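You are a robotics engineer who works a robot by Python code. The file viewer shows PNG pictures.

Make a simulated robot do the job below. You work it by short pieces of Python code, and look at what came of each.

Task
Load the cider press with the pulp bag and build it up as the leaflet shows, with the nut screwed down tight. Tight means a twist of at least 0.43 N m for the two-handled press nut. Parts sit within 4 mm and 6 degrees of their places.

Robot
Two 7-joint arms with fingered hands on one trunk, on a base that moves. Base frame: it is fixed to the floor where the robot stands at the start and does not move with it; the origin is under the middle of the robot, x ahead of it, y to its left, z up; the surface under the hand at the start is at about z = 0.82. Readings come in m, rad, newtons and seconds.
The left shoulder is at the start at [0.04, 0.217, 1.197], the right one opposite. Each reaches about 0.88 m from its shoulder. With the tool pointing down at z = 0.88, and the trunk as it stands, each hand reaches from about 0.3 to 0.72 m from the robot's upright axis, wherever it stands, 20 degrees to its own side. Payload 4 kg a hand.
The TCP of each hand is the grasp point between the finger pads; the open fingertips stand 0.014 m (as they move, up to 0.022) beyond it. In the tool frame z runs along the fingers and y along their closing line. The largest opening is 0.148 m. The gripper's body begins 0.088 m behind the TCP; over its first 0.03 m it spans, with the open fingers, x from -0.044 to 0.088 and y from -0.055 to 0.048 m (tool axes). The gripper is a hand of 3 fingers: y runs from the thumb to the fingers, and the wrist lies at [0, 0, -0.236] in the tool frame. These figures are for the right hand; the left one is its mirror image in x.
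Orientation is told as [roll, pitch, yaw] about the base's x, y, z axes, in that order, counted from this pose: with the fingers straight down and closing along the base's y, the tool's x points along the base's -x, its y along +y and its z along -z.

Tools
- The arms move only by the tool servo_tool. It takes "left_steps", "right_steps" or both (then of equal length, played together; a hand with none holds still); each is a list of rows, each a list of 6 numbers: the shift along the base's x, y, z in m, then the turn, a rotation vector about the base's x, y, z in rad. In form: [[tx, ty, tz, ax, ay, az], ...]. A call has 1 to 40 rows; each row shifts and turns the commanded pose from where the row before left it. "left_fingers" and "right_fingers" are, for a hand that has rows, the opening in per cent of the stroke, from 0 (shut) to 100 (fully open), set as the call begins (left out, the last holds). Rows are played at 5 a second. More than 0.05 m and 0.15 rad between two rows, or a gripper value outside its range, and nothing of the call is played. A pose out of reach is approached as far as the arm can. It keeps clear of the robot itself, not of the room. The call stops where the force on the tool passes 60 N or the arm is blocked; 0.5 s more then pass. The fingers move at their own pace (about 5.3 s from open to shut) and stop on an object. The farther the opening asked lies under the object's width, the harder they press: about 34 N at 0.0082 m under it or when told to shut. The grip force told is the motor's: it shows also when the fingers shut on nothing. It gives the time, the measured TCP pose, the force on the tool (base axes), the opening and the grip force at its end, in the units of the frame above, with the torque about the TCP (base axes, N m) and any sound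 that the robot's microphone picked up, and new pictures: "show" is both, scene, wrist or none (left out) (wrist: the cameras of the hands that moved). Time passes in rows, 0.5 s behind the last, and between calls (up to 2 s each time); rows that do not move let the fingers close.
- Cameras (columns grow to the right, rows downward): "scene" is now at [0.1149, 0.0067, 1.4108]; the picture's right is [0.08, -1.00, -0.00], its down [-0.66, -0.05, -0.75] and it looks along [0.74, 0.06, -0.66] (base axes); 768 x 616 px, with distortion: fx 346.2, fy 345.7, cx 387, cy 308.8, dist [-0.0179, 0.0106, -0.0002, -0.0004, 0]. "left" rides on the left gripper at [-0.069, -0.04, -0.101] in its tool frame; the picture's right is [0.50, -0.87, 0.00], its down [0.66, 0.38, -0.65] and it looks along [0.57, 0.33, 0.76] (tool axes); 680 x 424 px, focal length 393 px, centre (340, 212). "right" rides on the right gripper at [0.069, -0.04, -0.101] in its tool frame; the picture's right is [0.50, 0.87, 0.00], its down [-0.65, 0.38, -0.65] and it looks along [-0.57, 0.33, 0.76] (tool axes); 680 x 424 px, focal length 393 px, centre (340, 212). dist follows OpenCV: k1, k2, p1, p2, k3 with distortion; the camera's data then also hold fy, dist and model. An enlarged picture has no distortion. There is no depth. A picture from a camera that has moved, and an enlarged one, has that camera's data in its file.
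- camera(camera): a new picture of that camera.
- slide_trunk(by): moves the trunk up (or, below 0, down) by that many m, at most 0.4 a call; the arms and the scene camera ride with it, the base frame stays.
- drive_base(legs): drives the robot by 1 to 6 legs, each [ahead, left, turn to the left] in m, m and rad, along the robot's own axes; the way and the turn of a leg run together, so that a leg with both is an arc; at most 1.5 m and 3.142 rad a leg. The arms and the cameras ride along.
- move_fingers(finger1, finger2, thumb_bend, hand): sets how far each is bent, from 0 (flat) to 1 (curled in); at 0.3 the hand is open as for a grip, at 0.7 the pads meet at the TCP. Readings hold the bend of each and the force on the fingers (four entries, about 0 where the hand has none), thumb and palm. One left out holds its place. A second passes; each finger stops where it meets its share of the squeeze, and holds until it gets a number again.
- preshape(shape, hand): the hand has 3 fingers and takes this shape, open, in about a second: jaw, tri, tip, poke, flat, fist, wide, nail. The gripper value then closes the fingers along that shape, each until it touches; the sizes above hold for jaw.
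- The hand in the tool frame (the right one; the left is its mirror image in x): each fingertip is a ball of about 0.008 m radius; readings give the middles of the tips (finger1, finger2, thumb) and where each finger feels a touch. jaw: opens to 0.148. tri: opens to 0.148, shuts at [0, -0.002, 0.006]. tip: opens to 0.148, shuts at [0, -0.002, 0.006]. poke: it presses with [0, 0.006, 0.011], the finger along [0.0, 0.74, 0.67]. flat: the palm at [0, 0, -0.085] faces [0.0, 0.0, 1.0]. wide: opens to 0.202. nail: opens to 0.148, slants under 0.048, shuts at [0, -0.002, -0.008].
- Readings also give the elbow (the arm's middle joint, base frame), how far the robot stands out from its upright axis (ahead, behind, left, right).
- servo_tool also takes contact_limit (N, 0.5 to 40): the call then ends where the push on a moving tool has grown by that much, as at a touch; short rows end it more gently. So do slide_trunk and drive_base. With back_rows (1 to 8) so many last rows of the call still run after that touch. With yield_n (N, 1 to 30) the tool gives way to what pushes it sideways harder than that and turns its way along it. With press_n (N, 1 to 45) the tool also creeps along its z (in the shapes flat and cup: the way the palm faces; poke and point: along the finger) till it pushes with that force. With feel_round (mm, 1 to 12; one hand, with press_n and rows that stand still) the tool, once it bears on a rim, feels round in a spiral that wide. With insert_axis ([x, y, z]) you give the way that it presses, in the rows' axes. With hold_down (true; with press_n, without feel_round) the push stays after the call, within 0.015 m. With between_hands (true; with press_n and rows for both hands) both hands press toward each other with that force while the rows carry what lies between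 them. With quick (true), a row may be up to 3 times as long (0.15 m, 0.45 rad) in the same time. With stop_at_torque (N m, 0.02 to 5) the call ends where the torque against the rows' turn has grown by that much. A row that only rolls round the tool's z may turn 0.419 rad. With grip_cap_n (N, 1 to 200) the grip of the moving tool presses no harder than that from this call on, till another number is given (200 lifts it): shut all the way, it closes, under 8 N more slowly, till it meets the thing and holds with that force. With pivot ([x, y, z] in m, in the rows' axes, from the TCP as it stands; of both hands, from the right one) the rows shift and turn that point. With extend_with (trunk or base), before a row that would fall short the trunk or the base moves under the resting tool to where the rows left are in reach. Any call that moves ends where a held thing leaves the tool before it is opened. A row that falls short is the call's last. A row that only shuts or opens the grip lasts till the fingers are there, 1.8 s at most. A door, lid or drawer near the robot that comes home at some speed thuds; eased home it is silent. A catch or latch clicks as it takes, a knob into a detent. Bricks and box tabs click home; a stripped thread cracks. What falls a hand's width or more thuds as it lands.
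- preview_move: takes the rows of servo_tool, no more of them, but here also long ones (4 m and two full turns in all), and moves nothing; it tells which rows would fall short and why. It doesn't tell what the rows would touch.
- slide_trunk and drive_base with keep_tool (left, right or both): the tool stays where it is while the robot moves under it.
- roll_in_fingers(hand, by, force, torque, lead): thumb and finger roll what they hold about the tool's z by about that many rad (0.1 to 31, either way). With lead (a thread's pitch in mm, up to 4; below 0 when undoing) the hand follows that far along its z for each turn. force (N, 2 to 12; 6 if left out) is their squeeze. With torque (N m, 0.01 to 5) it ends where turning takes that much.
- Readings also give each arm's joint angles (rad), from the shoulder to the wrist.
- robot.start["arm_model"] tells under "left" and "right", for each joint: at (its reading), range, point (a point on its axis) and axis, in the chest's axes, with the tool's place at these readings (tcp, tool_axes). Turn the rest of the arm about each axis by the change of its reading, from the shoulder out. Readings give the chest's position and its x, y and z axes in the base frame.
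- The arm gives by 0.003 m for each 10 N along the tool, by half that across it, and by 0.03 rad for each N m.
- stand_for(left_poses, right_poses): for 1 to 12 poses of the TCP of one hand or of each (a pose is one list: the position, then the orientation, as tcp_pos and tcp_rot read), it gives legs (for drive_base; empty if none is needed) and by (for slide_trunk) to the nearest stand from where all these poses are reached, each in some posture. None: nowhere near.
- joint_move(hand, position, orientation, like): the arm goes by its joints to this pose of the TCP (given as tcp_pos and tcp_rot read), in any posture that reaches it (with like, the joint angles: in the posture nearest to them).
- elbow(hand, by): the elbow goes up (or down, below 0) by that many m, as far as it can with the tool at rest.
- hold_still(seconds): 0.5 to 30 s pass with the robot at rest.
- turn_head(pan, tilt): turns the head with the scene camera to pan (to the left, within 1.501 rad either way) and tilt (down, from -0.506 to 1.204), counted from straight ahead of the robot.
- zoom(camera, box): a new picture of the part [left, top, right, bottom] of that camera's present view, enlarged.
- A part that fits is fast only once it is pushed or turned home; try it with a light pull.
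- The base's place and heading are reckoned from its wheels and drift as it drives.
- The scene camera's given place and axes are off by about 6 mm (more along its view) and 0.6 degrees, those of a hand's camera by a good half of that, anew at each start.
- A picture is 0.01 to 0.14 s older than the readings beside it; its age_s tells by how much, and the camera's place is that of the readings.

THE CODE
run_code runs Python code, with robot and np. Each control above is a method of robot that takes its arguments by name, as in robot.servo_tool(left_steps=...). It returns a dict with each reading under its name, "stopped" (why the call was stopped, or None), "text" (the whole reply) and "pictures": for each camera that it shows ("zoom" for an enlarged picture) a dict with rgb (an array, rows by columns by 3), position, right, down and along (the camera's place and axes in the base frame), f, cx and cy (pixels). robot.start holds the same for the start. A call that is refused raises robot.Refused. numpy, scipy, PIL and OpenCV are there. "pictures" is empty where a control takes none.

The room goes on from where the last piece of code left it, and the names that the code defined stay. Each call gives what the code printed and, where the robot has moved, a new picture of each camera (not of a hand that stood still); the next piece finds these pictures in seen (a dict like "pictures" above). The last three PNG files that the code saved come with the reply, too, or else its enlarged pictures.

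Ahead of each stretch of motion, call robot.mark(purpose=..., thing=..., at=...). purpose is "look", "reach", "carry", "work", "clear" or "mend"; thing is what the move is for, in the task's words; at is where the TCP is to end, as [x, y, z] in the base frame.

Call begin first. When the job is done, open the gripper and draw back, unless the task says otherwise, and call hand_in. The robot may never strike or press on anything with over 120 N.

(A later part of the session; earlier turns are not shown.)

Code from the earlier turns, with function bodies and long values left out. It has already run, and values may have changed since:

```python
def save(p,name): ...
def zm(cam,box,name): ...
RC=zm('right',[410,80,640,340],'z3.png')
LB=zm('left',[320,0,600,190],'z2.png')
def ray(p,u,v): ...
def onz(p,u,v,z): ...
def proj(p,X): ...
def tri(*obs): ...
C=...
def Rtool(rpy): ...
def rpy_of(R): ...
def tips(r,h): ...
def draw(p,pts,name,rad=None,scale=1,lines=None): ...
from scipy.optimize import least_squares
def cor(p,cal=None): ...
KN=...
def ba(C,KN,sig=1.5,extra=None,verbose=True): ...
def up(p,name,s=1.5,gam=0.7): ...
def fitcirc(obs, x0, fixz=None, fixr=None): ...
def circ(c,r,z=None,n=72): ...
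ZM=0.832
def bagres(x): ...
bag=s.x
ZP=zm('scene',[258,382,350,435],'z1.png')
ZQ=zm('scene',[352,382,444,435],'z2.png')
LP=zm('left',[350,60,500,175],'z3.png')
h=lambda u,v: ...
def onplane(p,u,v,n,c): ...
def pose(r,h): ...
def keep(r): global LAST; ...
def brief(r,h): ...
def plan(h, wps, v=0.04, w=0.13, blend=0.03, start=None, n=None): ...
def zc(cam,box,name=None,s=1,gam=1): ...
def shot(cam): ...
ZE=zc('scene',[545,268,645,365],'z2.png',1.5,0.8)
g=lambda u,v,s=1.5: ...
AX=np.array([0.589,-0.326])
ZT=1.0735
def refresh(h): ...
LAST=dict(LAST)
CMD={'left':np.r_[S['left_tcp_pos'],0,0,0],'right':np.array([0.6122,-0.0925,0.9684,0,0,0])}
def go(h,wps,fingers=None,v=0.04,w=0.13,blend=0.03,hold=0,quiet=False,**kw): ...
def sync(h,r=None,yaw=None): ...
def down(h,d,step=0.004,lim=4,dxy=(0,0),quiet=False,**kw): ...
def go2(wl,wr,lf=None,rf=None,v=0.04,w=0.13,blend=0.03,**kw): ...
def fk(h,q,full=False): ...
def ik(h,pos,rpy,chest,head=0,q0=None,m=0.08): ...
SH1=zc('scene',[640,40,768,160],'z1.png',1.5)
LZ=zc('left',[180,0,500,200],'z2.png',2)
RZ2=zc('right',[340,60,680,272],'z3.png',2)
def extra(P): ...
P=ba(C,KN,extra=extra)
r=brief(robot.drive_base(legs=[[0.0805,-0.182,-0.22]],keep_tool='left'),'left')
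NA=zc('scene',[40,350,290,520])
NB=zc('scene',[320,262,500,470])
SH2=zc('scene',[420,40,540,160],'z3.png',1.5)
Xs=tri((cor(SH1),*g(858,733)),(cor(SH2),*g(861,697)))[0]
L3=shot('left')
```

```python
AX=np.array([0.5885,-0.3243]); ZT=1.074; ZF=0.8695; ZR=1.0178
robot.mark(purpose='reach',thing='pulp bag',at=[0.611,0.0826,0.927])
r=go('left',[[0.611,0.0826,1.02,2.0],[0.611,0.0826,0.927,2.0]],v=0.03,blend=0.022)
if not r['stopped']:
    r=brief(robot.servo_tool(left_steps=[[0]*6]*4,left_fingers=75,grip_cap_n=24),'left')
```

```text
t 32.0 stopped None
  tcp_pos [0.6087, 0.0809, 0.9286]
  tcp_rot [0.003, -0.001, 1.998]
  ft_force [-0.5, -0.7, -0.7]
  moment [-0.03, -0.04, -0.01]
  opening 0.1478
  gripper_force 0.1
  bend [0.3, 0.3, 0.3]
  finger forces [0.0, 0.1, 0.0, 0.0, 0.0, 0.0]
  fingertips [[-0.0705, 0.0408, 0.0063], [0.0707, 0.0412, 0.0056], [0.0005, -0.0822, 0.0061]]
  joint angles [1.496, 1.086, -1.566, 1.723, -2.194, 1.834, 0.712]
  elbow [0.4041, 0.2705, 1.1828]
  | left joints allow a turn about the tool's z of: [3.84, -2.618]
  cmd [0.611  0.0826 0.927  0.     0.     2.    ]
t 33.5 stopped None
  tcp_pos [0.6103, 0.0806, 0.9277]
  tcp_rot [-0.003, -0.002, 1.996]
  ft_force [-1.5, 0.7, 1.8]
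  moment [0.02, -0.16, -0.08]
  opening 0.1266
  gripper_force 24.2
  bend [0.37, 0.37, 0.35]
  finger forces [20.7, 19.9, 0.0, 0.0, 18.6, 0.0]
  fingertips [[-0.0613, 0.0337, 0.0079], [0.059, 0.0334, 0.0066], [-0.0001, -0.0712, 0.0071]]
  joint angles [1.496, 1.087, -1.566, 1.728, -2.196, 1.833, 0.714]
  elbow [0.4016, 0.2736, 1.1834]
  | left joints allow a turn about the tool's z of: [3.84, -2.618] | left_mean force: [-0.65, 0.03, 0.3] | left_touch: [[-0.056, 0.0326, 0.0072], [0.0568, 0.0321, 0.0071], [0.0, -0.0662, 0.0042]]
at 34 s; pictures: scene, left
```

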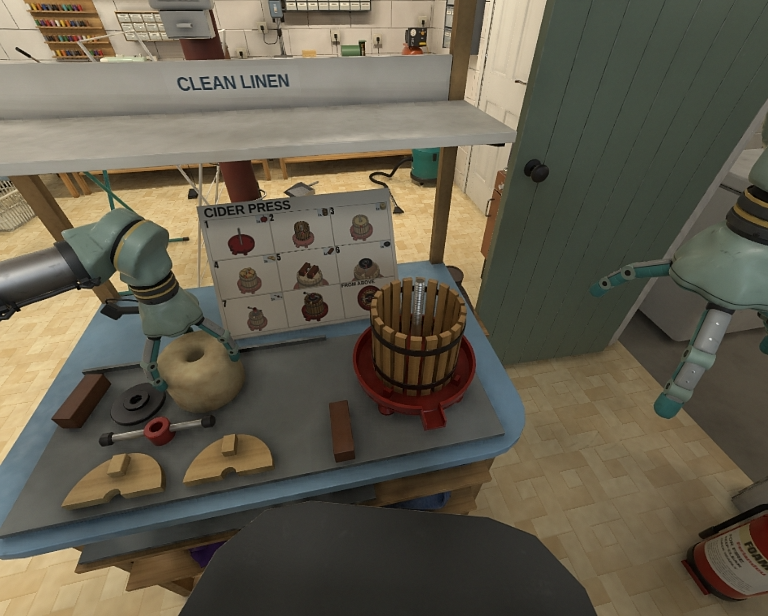

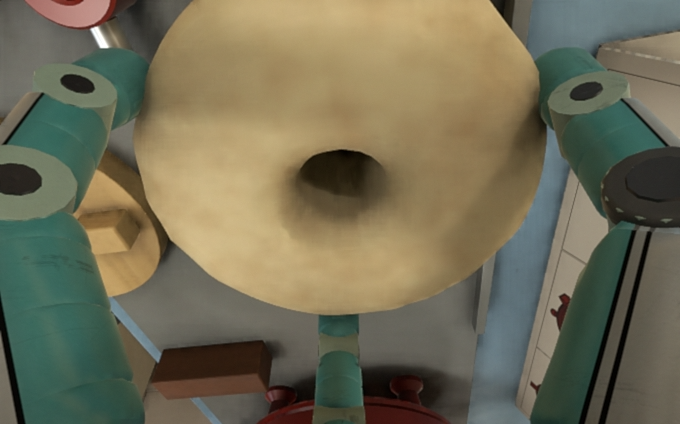

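```python
robot.mark(purpose='carry',thing='pulp bag',at=[0.5885,-0.3243,1.036])
r=go('left',[[0.608,0.0826,0.99,2.0],[0.575,0.0,1.13,2.0],[0.58,-0.16,1.195,2.0],[AX[0],AX[1],1.19,2.0]],v=0.035,blend=0.025,hold=1)
L4=shot('left'); T=refresh('left'); print(T)
N4=zc('scene',[330,150,520,340])
draw(cor(N4),[np.r_[AX,ZT]],'z1.png',scale=1.5,lines=[circ(T,0.0657,T[2]-0.0955+.011),circ(T,0.0657,T[2]+0.0075-.011)])
```

```text
t 38.8 stopped None
  tcp_pos [0.5894, -0.3264, 1.1934]
  tcp_rot [0.003, -0.001, 2.001]
  ft_force [0.1, 0.1, -12.6]
  moment [0.0, 0.03, 0.01]
  opening 0.1271
  gripper_force 24.2
  bend [0.37, 0.37, 0.35]
  finger forces [21.7, 20.6, 0.0, 0.0, 21.4, 0.0]
  fingertips [[-0.0598, 0.0326, 0.0069], [0.0599, 0.0328, 0.0075], [0.0001, -0.0713, 0.0075]]
  joint angles [1.998, 0.009, -1.548, 0.942, -2.087, 2.321, 0.78]
  elbow [0.4601, -0.0855, 1.3476]
  | left joints allow a turn about the tool's z of: [3.84, -2.618] | left_touch: [[-0.0561, 0.0317, 0.0076], [0.0557, 0.0315, 0.0068], [-0.0002, -0.0674, 0.006]]
  cmd [ 0.5885 -0.3243  1.19    0.      0.      2.    ]
[ 0.5896 -0.3264  1.1922]
at 39 s; pictures: scene, left, z1.png
```

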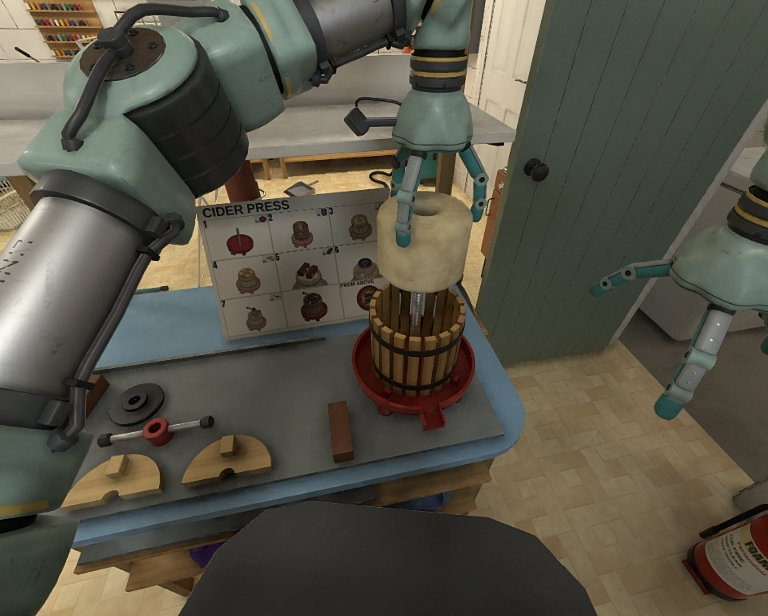

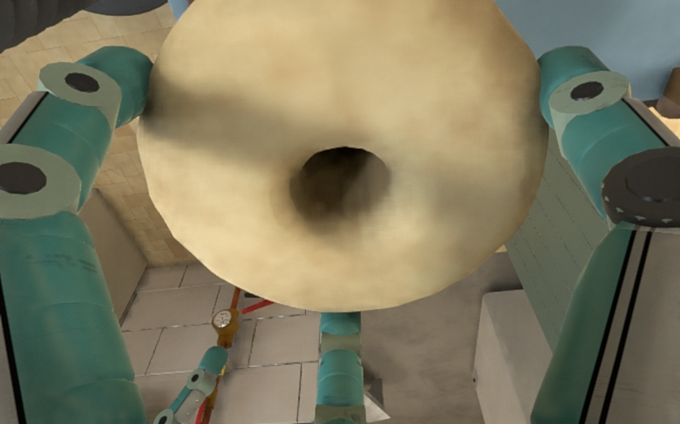

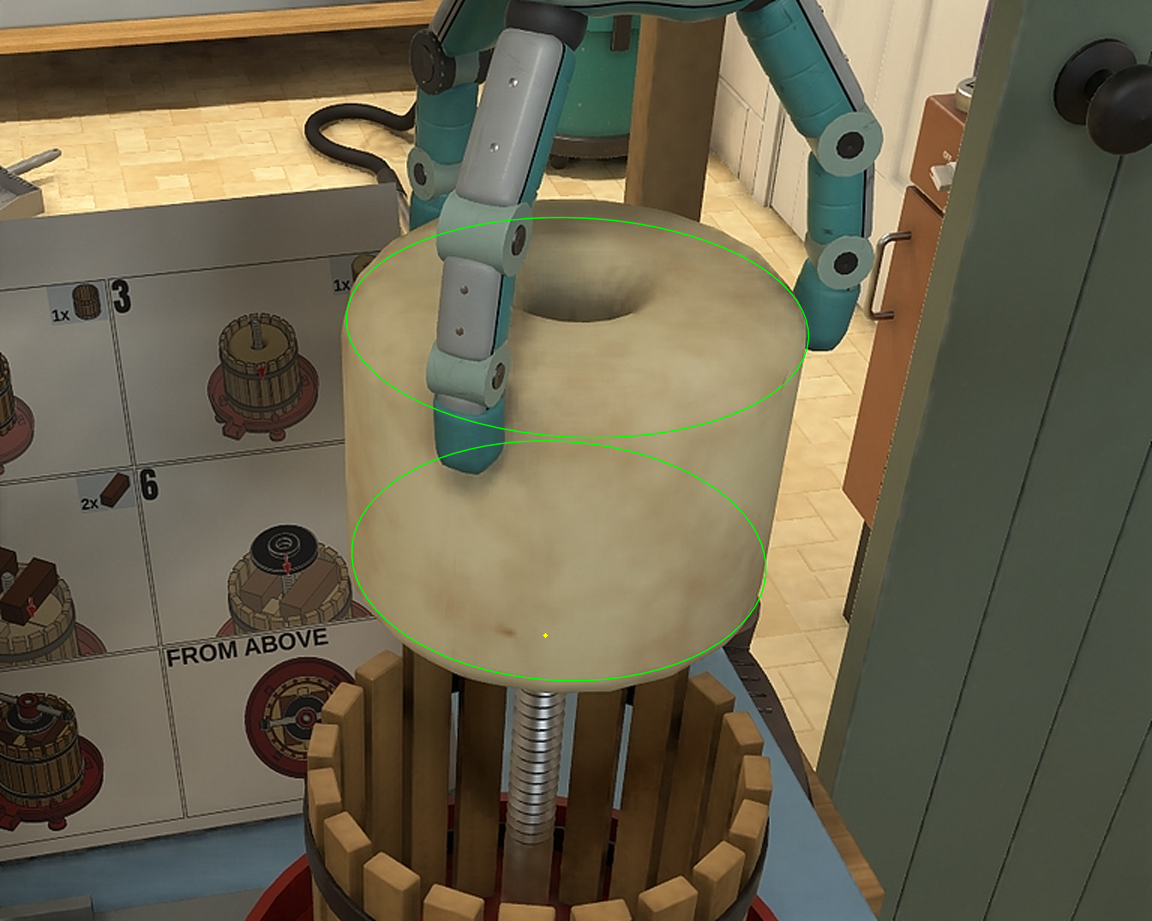

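```python
r=down('left',1.19-1.0345,step=0.005,lim=6,dxy=(0,0.001))
N5=zc('scene',[340,230,500,400],'z1.png',1.3)
R5=zc('right',[360,150,640,424],'z2.png',1.5)
print(refresh('left'))
```

```text
t 46.0 stopped stopped in row 32 (left hand): the force on the tool changed by as much as was asked; the commanded pose now lies on the row's line, as far along as the tool got
  tcp_pos [0.5888, -0.3242, 1.0366]
  tcp_rot [0.005, -0.007, 2.001]
  ft_force [0.7, 0.6, -10.1]
  moment [0.08, 0.05, 0.0]
  opening 0.127
  gripper_force 23.9
  bend [0.37, 0.37, 0.35]
  finger forces [22.2, 21.2, 0.0, 0.1, 23.1, 0.1]
  fingertips [[-0.0598, 0.0326, 0.0069], [0.0599, 0.0328, 0.0075], [0.0001, -0.0713, 0.0075]]
  joint angles [1.653, 0.105, -1.44, 1.251, -2.281, 2.147, 1.061]
  elbow [0.4986, -0.059, 1.2321]
  | left joints allow a turn about the tool's z of: [4.189, -2.269] | stopped in row 32 (left hand): the force on the tool changed by as much as was asked; the commanded pose now lies on the row's line, as far along as the tool got | left_touch: [[-0.0564, 0.0323, 0.008], [0.056, 0.0296, 0.0067], [-0.0003, -0.0676, 0.0062]]
[ 0.5879 -0.3237  1.0359]
at 46 s; pictures: scene, left, z1.png, z2.png
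```

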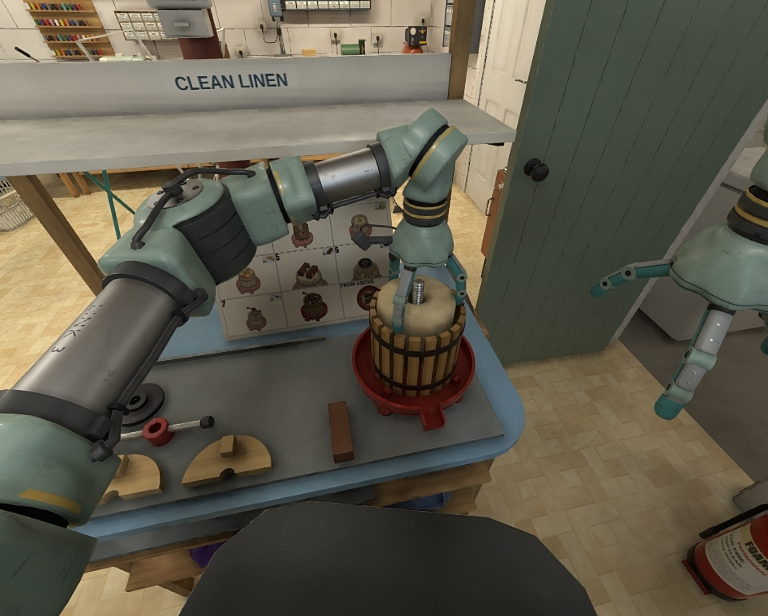

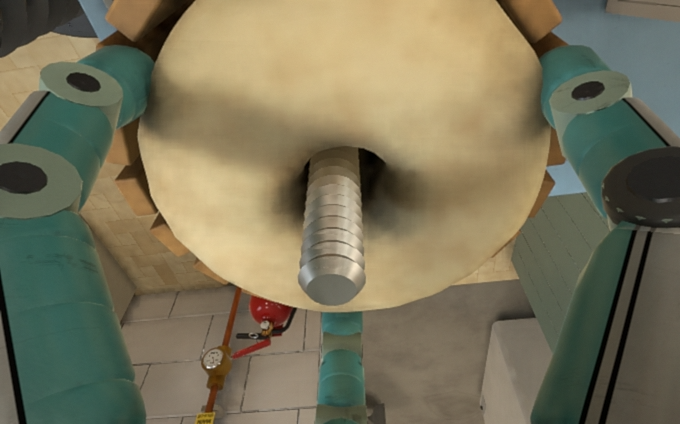

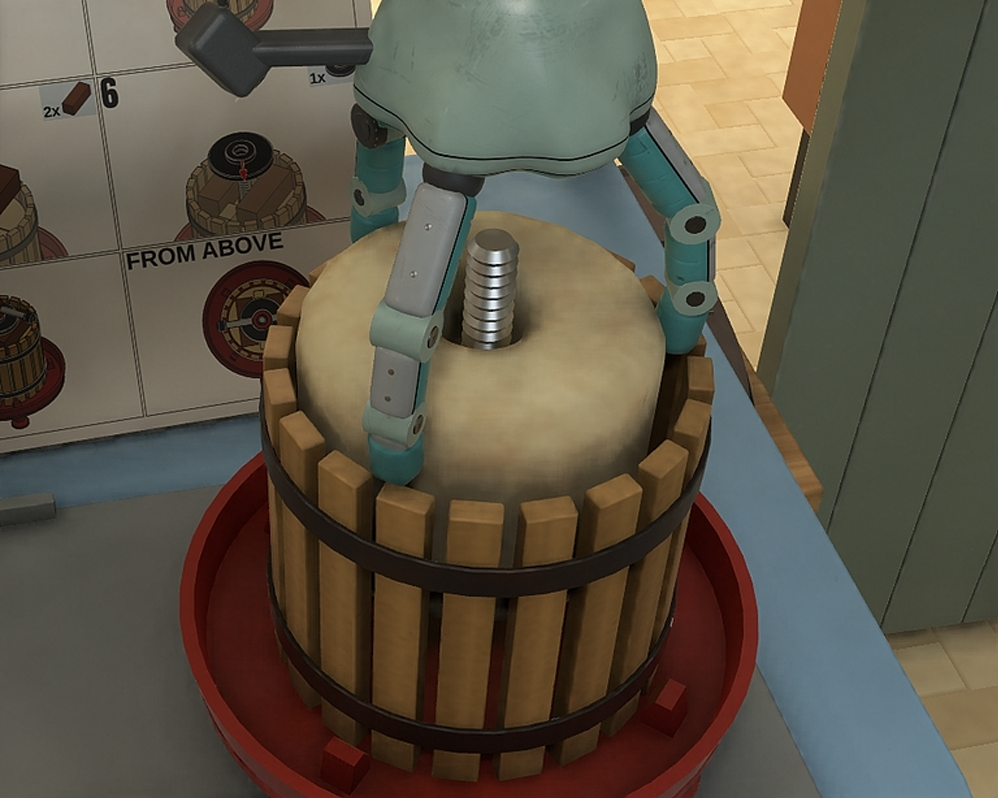

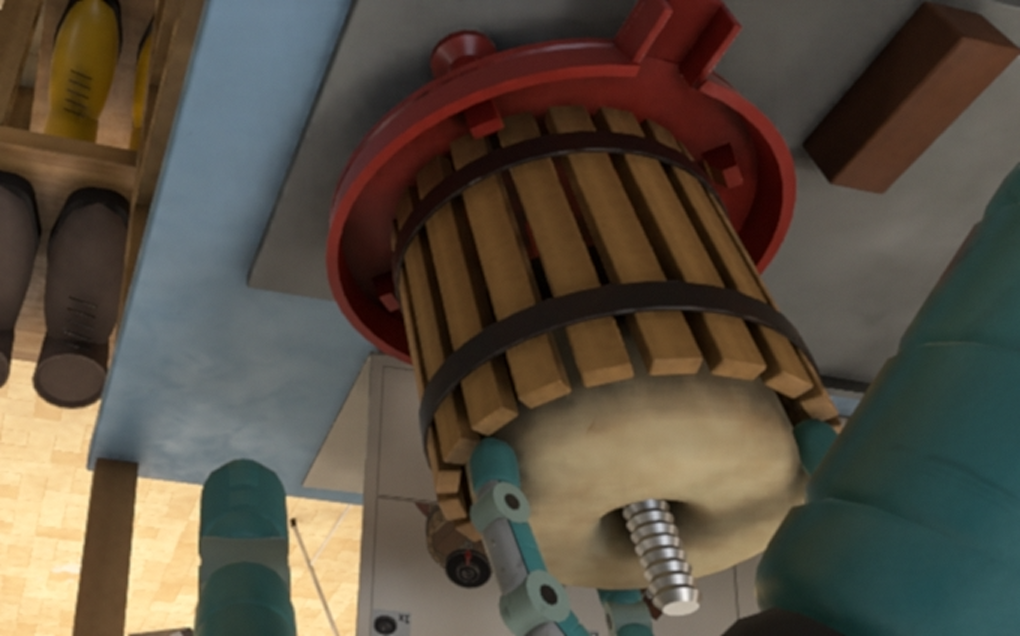

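```python
L5=shot('left'); T=refresh('left'); print(T)
draw(cor(L5),[np.r_[AX,ZT]],'z1.png',scale=2,lines=[circ(T,0.0645,T[2]+0.0065-.006),circ(T,0.0165,T[2]+0.0065-.006),circ(AX,0.009,ZT-.003),circ(AX,0.009,T[2]),circ(AX,0.0807,ZR)])
```

```text
[ 0.5879 -0.3237  1.0359]
at 46 s; pictures: z1.png
```

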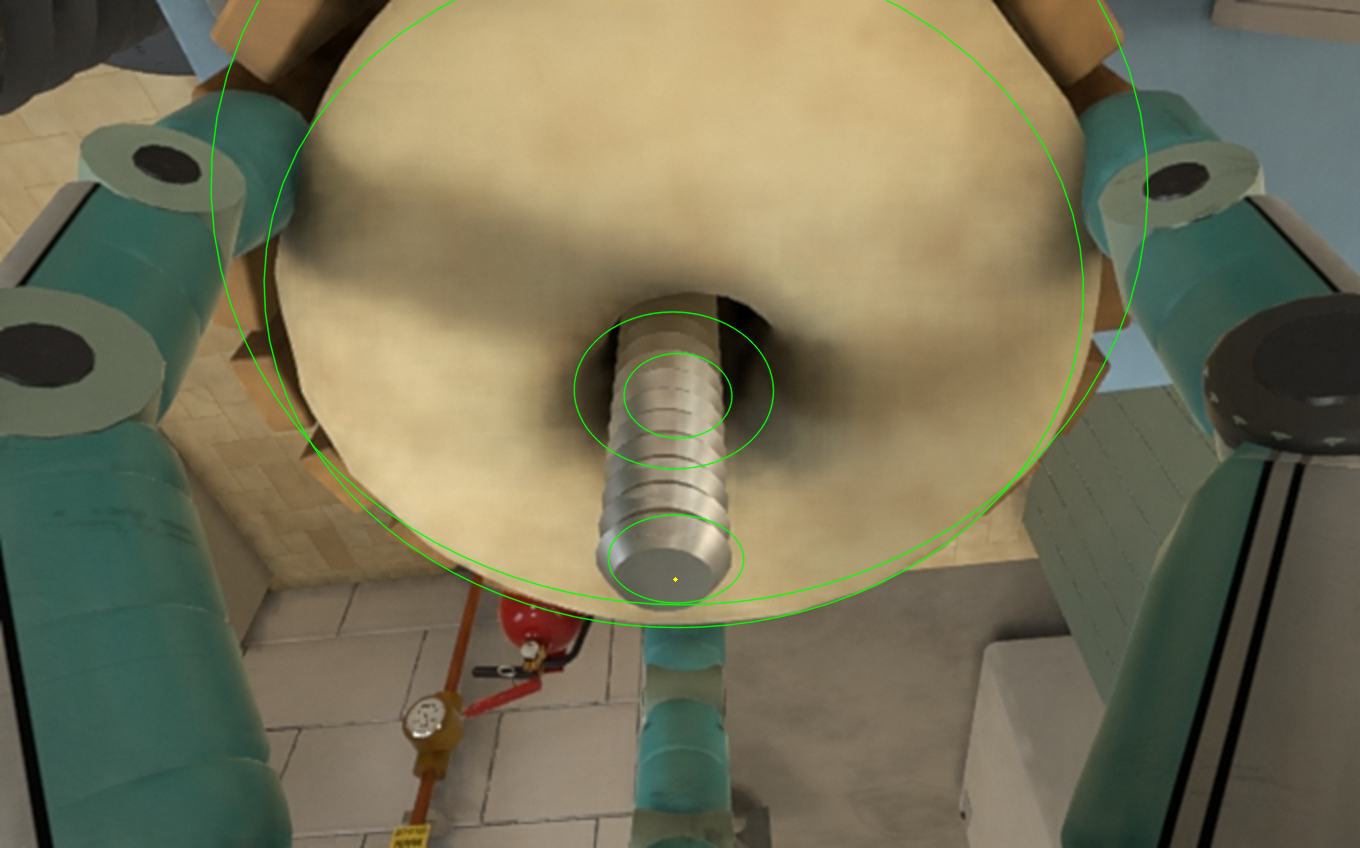

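```python
def nudge(h,d,n=2,hold=1,quiet=False,**kw):
    d=np.r_[d,np.zeros(6-len(d))].astype(float)
    r=keep(robot.servo_tool(**{h+'_steps':[list(d/n)]*n+[[0.]*6]*hold},**kw)); CMD[h]=CMD[h]+d
    if r['stopped']: sync(h)
    if not quiet or r['stopped']: brief(r,h)
    return r
r=nudge('left',[-0.0033,-0.0012,0.0007])
L5=shot('left'); T=refresh('left'); print(T); up(L5,'z1.png',2,1)
N5=zc('scene',[360,250,480,350],'z2.png',1.3)
```

```text
t 47.2 stopped None
  tcp_pos [0.5848, -0.3234, 1.0373]
  tcp_rot [0.002, -0.002, 2.003]
  ft_force [1.6, 1.7, -12.0]
  moment [-0.06, -0.01, 0.07]
  opening 0.1269
  gripper_force 24.0
  bend [0.37, 0.38, 0.35]
  finger forces [21.7, 22.1, 0.0, 0.1, 23.4, 0.1]
  fingertips [[-0.0606, 0.0323, 0.007], [0.059, 0.0331, 0.0072], [0.0002, -0.0736, 0.0063]]
  joint angles [1.651, 0.11, -1.435, 1.274, -2.283, 2.147, 1.08]
  elbow [0.5004, -0.0557, 1.2318]
  | left joints allow a turn about the tool's z of: [4.189, -2.269] | left_touch: [[-0.0573, 0.0298, 0.0072], [0.0572, 0.0302, 0.0079], [0.0001, -0.0678, 0.0064]]
[ 0.5846 -0.3229  1.0356]
at 47 s; pictures: scene, left, z1.png, z2.png
```

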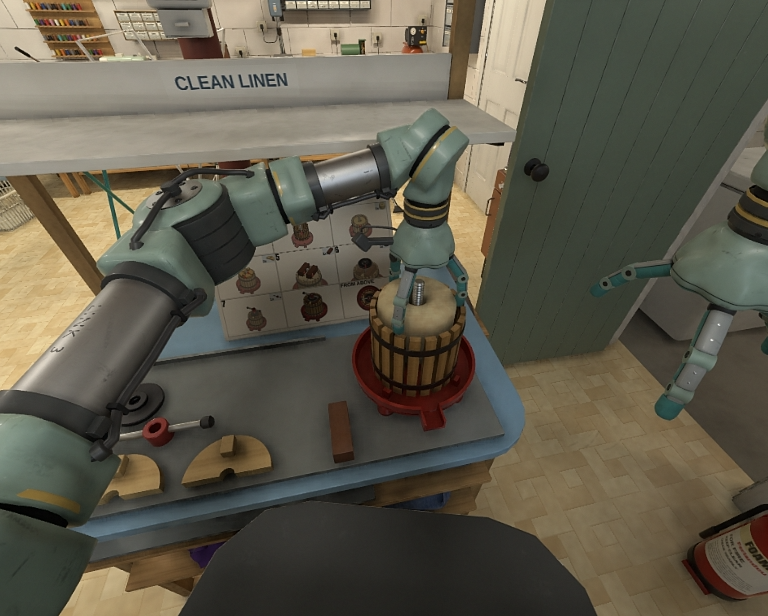

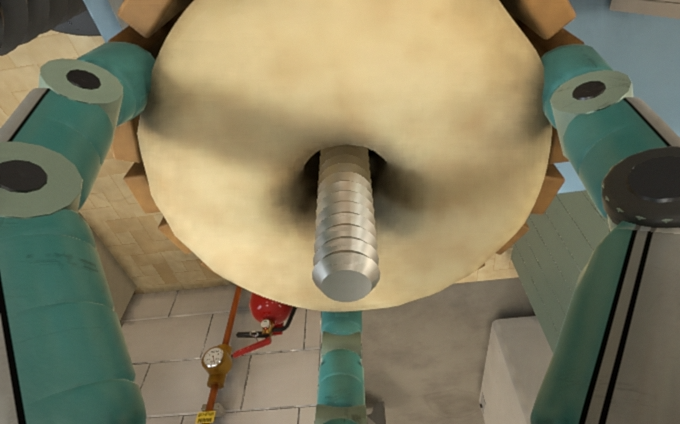

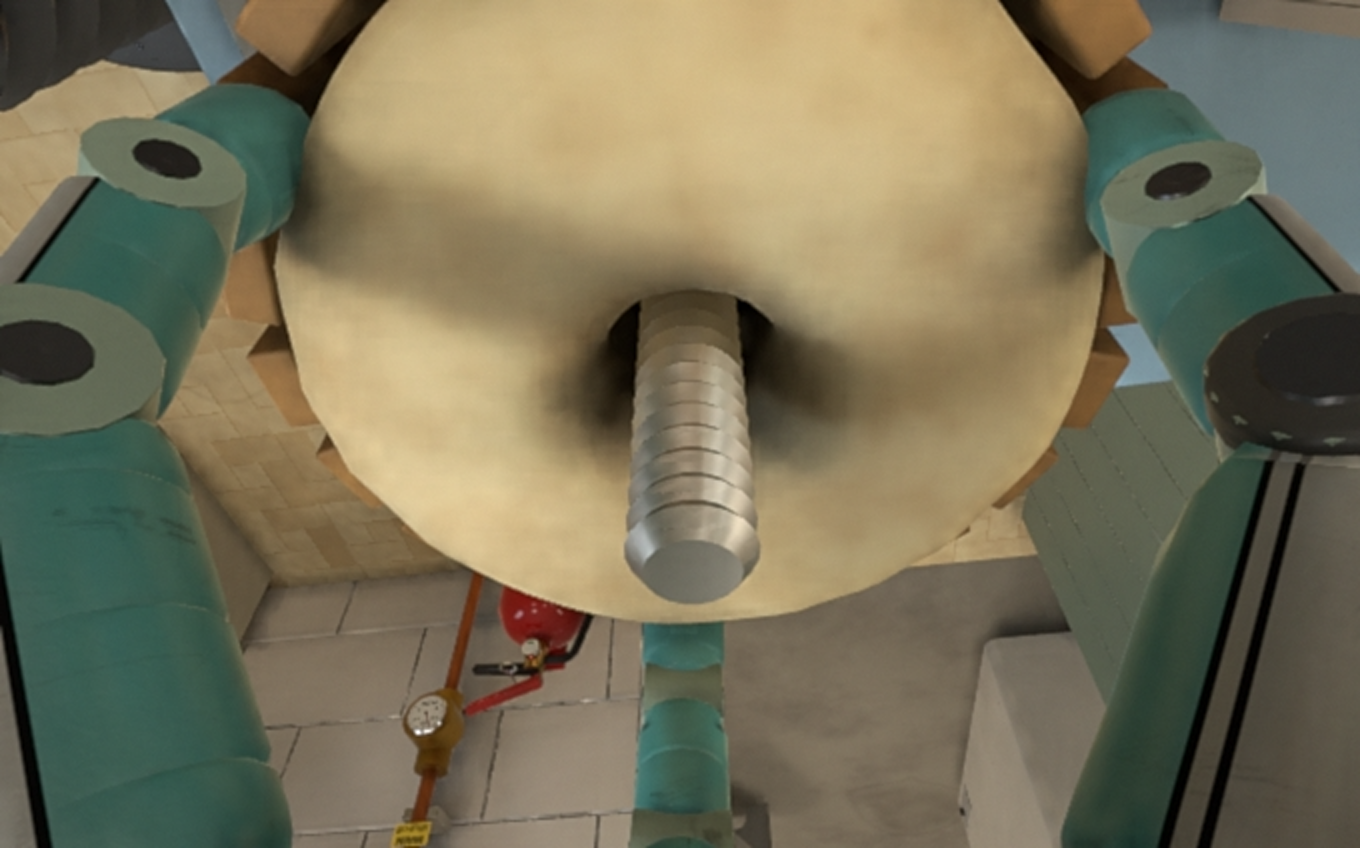

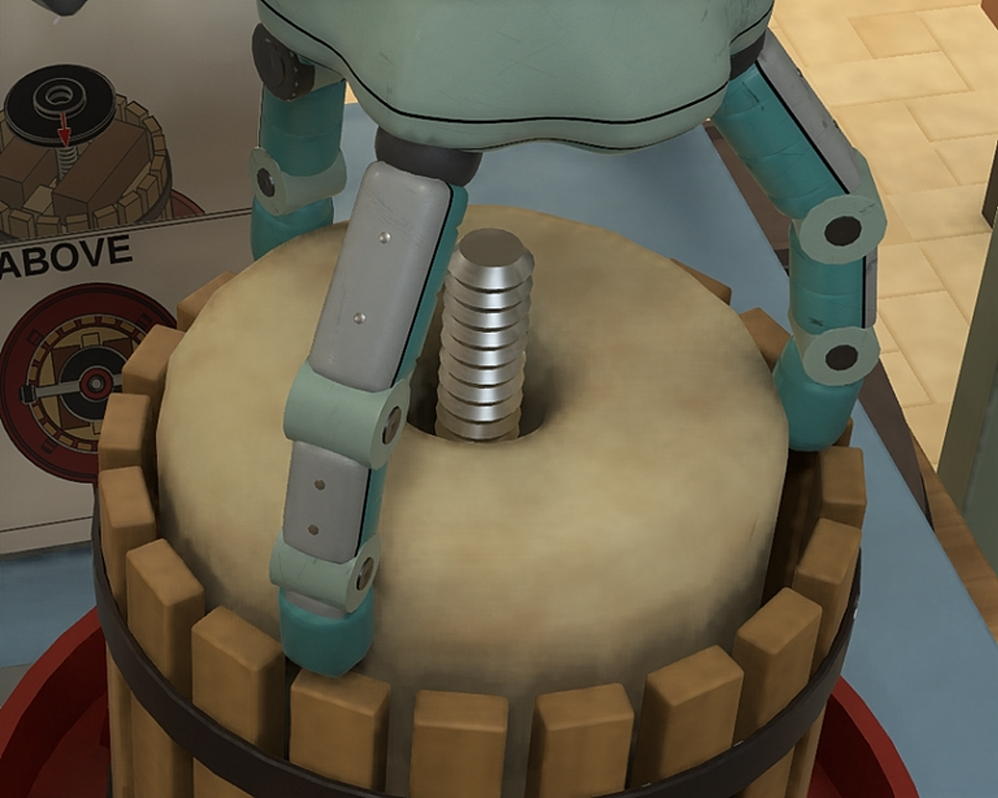

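```python
r=nudge('left',[0.0003,-0.0008,0.001],n=1,hold=1)
r=brief(robot.servo_tool(left_steps=[[0]*6]*4,left_fingers=95),'left')
L6=shot('left'); T=refresh('left'); print(T); up(L6,'z1.png',2,1)
N6=zc('scene',[360,250,480,350],'z2.png',1.3)
```

```text
t 48.7 stopped None
  tcp_pos [0.5856, -0.3255, 1.0376]
  tcp_rot [0.005, -0.004, 1.999]
  ft_force [-0.4, -0.5, -13.1]
  moment [-0.01, 0.04, -0.03]
  opening 0.1269
  gripper_force 23.3
  bend [0.37, 0.38, 0.35]
  finger forces [21.7, 20.6, 0.1, 0.0, 22.6, 0.0]
  fingertips [[-0.0613, 0.0339, 0.0066], [0.0607, 0.0327, 0.0066], [0.0002, -0.0736, 0.0063]]
  joint angles [1.655, 0.105, -1.436, 1.262, -2.279, 2.149, 1.072]
  elbow [0.5008, -0.061, 1.2325]
  | left joints allow a turn about the tool's z of: [4.189, -2.269] | left_touch: [[-0.0558, 0.0307, 0.0066], [0.0564, 0.0299, 0.0067], [0.0002, -0.0683, 0.0066]]
t 50.2 stopped None
  tcp_pos [0.5854, -0.3257, 1.0395]
  tcp_rot [0.003, -0.004, 1.999]
  ft_force [-0.9, 0.0, 0.0]
  moment [-0.01, -0.01, 0.05]
  opening 0.1402
  gripper_force 0.1
  bend [0.32, 0.32, 0.32]
  finger forces [0.0, 0.0, 0.0, 0.1, 0.0, 0.1]
  fingertips [[-0.0672, 0.0384, 0.0062], [0.0671, 0.0379, 0.0053], [0.0002, -0.0789, 0.0058]]
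  joint angles [1.656, 0.103, -1.438, 1.257, -2.279, 2.147, 1.07]
  elbow [0.5029, -0.0601, 1.2327]
  | left joints allow a turn about the tool's z of: [4.189, -2.269] | left_mean force: [-0.05, 0.12, -3.11]
[ 0.5844 -0.325   1.0379]
at 50 s; pictures: scene, left, z1.png, z2.png
```

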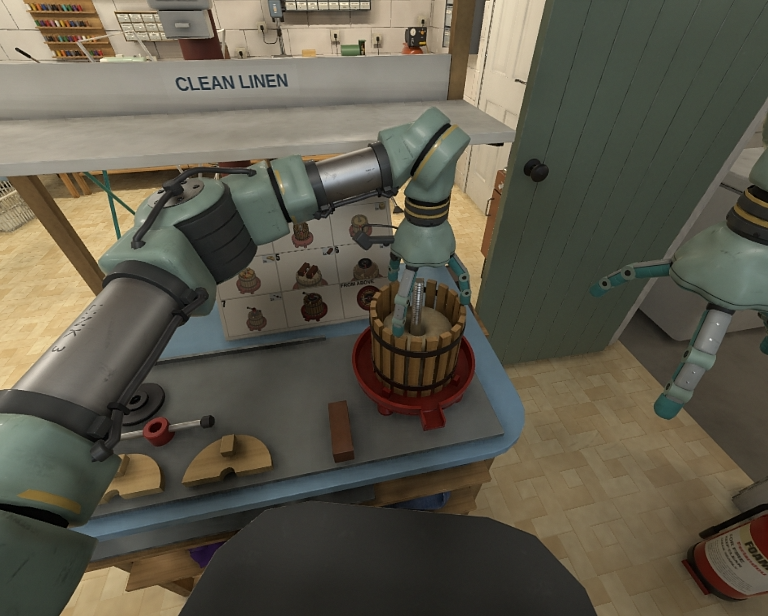

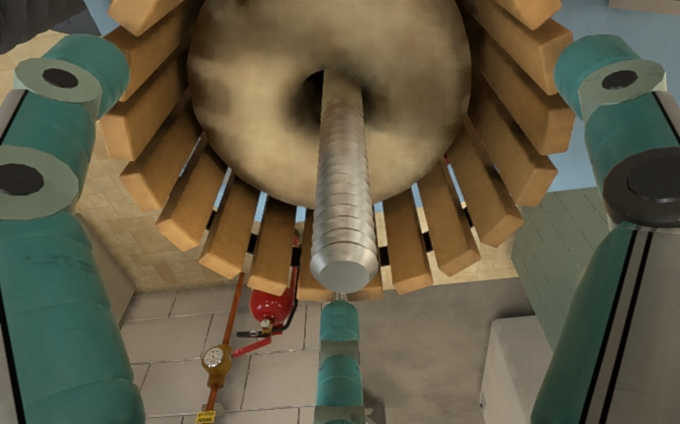

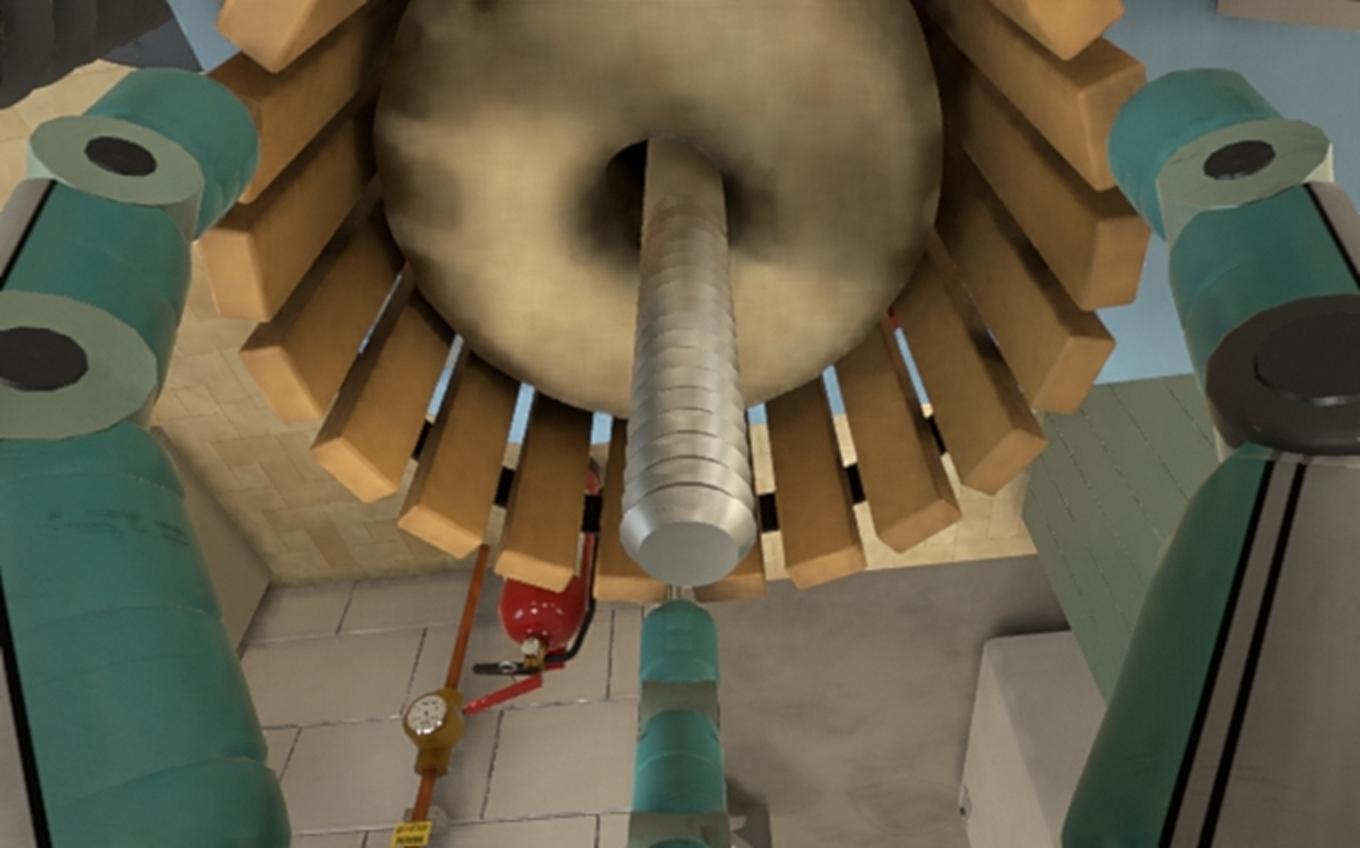

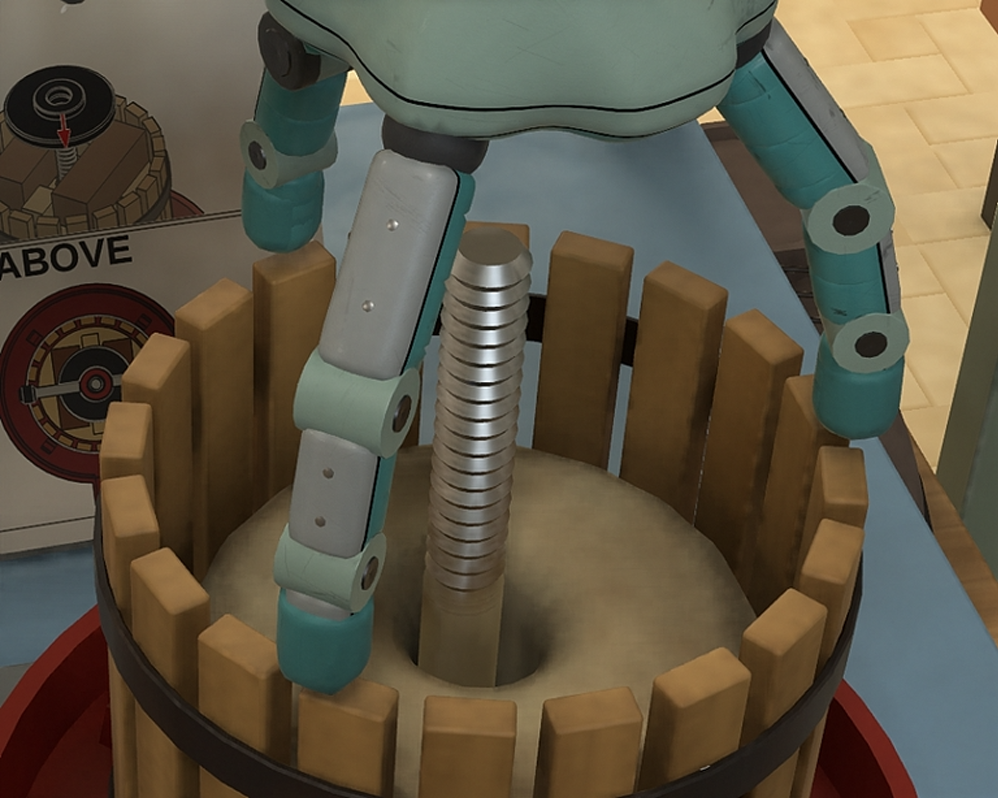

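```python
print(LAST['text'][-400:])
k=lambda u,v:g(u,v,1.3)
stL=[h(*a) for a in [(235,275),(282,383),(356,473),(440,533),(536,574),(828,570),(922,527),(1005,462),(1072,375),(1118,263),(1120,135)]]
stS=[k(*a) for a in [(470,712),(591,706),(699,671),(783,617),(838,545),(842,475),(754,330),(687,280),(593,244),(294,258),(214,304),(157,359),(127,430),(125,504),(168,576),(243,643)]]
print('basket both',fitcirc([(L6,stL),(N6,stS)],[.587,-.325,1.019,.0765]))
print('basket L',fitcirc([(L6,stL)],[.587,-.325,1.019,.0765],fixr=.0765),'S',fitcirc([(N6,stS)],[.587,-.325,1.019,.0765],fixr=.0765))
print('spindle top',tri((cor(L6),*h(689,553)),(cor(N6),*k(492,247))))
def sil(obs,ztop,x0,R=0.0657,rc=0.0113,fitR=False):
    def res(x):
        r=[];RR=x[2] if fitR else R
        for p,pts in obs:
            p=cor(p)
            for u,v in pts:
                o,d=ray(p,u,v); t=np.linspace(0.05,0.9,4000); X=o+t[:,None]*d
                a=np.hypot(X[:,0]-x[0],X[:,1]-x[1])-(RR-rc); b=np.abs(X[:,2]-(ztop-0.0515))-(0.0515-rc)
                r.append((np.hypot(np.maximum(a,0),np.maximum(b,0))+np.minimum(np.maximum(a,b),0)-rc).min())
        return np.array(r)
    s=least_squares(res,list(x0)+([R] if fitR else []),x_scale=0.01,diff_step=1e-4); return s.x,s.fun.std()
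bo=[h(*a) for a in [(400,20),(375,120),(385,210),(415,285),(470,350),(540,395),(610,415),(765,401),(830,366),(890,308),(930,228),(943,130),(920,25)]]
for z in (0.972,0.975): print('bag',sil([(L6,bo)],z,AX,fitR=True))
print('spindle L',onz(cor(L6),*h(689,553),1.074),onz(cor(L6),*h(689,553),1.076),fitcirc([(L6,[h(*a) for a in [(620,535),(640,497),(688,485),(737,500),(757,535)]])],[.587,-.325,1.07,.009],fixr=.009))
```

```text
]
right_elbow: [0.1708, -0.7465, 1.2725]
left joints allow a turn about the tool's z of: [4.189, -2.269]
trunk travel left (down, up): [-0.367, 0.139]
robot x, y, heading: [0.0562, -0.188, -0.219]
stands out: [0.622, 0.276, 0.291, 0.589]
chest position: [0.0606, -0.1909, 1.1974]
chest axes: [[0.9754, -0.2206, -0.0046], [0.2206, 0.9754, 0.0016], [0.0041, -0.0026, 1.0]]
head pan, tilt: [0.08, 0.723]
basket both (array([ 0.5851, -0.3247,  1.0214,  0.0763]), np.float64(0.0006905324734598164))
basket L (array([ 0.5848, -0.3238,  1.0212,  0.0765]), np.float64(0.0003016594578342987)) S (array([ 0.5852, -0.325 ,  1.0215,  0.0765]), np.float64(0.0006503232992810584))
spindle top (array([ 0.5874, -0.3243,  1.0738]), array([0.0006, 0.0006]))
bag (array([ 0.5806, -0.3255,  0.0668]), np.float64(0.0003234874540214464))
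bag (array([ 0.5809, -0.3241,  0.0657]), np.float64(0.000316890459319424))
spindle L [ 0.5872 -0.3231  1.074 ] [ 0.5874 -0.3208  1.076 ] (array([ 0.5871, -0.3219,  1.0718,  0.009 ]), np.float64(0.0001118255696112827))
at 50 s; pictures: none, as the robot has not moved
```

```python
AX=np.array([0.5872,-0.3234]); ZR=1.021; ZBAG=0.975; ZT=1.0745
robot.mark(purpose='mend',thing='pulp bag',at=[0.590,-0.3225,0.997])
r=nudge('left',[-0.001,0.001,0.014],n=2,hold=0,quiet=True)
r=brief(robot.preshape(shape='flat',hand='left'),'left')
N6=zc('scene',[350,225,490,345],'z2.png',1.3)
```

```text
t 52.0 stopped None
  tcp_pos [0.5991, -0.3166, 1.0502]
  tcp_rot [-0.011, 0.001, 2.013]
  ft_force [20.3, 10.7, -4.1]
  moment [0.06, -0.19, -0.05]
  opening 0.0
  gripper_force 0.1
  bend [0.57, 0.57, 0.7]
  finger forces [0.0, 0.0, 0.0, 0.0, 22.0, 0.0]
  fingertips [[-0.0203, 0.0169, 0.0157], [0.0204, 0.0115, 0.0162], [0.0005, 0.0062, 0.007]]
  joint angles [1.686, 0.108, -1.445, 1.243, -2.278, 2.157, 1.054]
  elbow [0.5018, -0.0545, 1.2421]
  | left_touch: [-, -, [-0.0004, 0.0113, 0.0074]]
at 52 s; pictures: scene, left, z2.png
```

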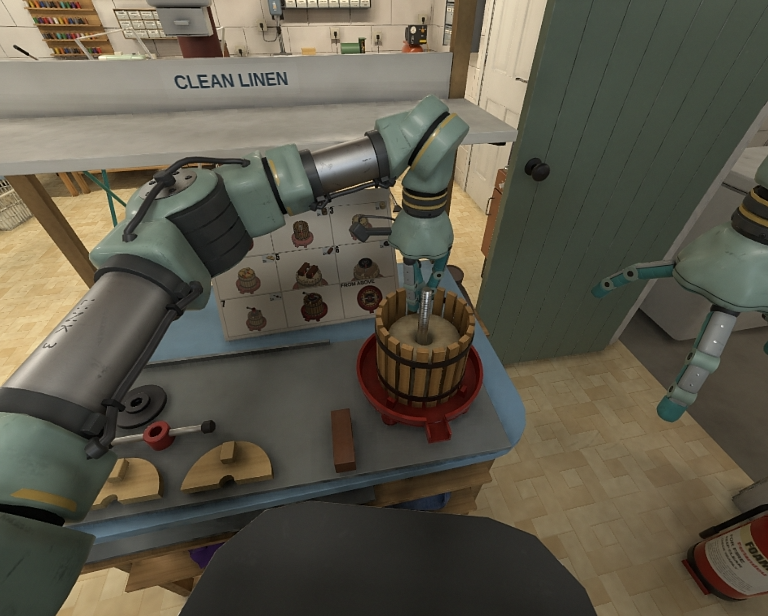

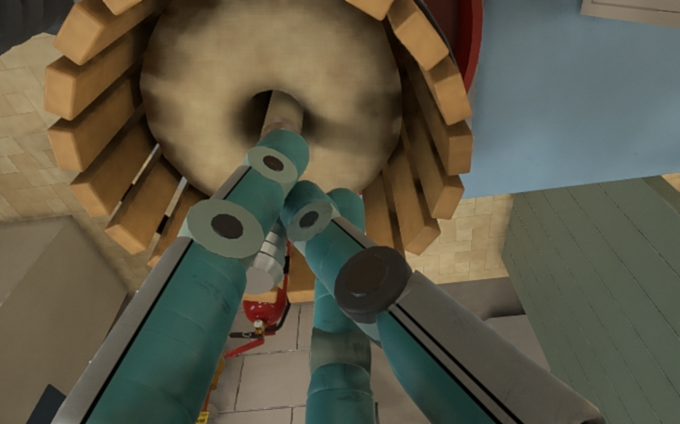

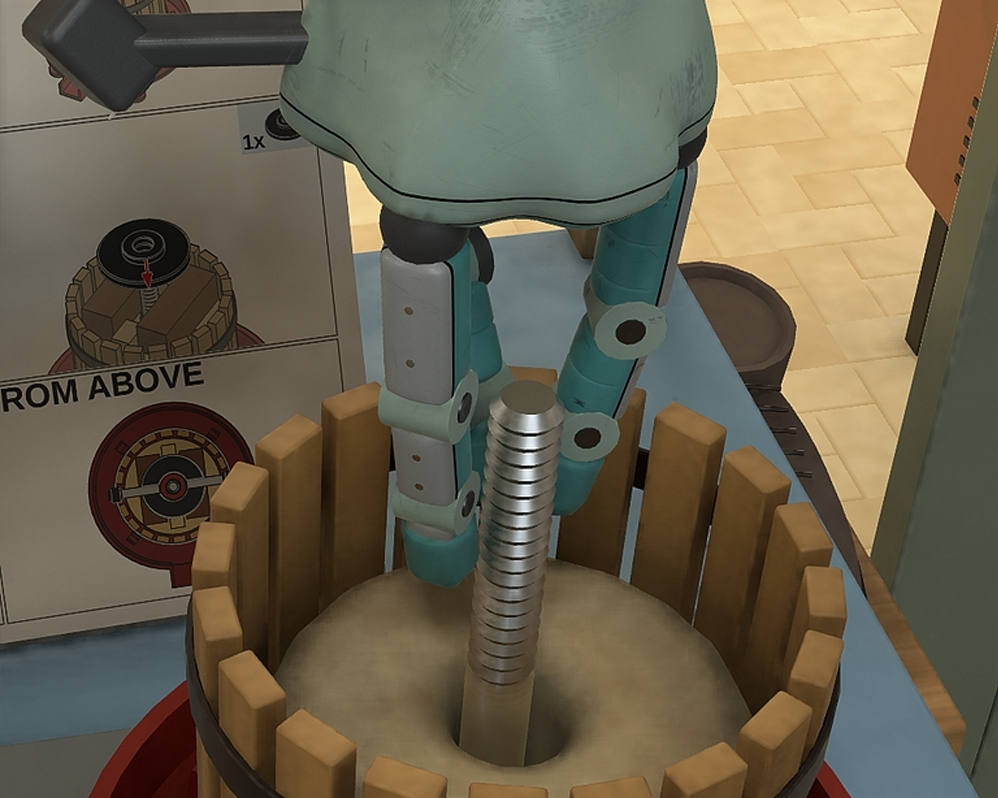

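```python
NB2=zc('scene',[320,262,500,470])
print(NB2['position'],NB2['along'],NB['position'],NB['along'],LAST['robot x, y, heading'],refresh('left'))
off=np.array([0,0.0012,0])
draw(cor(NB2),[P[k_]+off for k_ in P if k_.startswith('bR')]+[np.r_[AX,ZT]],'z1.png',scale=1.5,lines=[circ(AX,0.0722,ZR),circ(AX,0.0807,ZR),circ(AX,0.118,0.891)])
R5=zc('right',[360,130,640,424])
draw(cor(R5),[P[k_]+off for k_ in P if k_.startswith('bR')]+[np.r_[AX,ZT]],'z2.png',scale=2,lines=[circ(AX,0.0722,ZR),circ(AX,0.0807,ZR),circ(AX,0.118,0.891)])
```

```text
[ 0.1672 -0.2096  1.4115] [ 0.741  -0.1051 -0.6632] [ 0.1682 -0.2052  1.4105] [ 0.7407 -0.1065 -0.6633] [0.0566, -0.1878, -0.219] [ 0.5834 -0.3249  1.0541]
at 54 s; pictures: z1.png, z2.png
```

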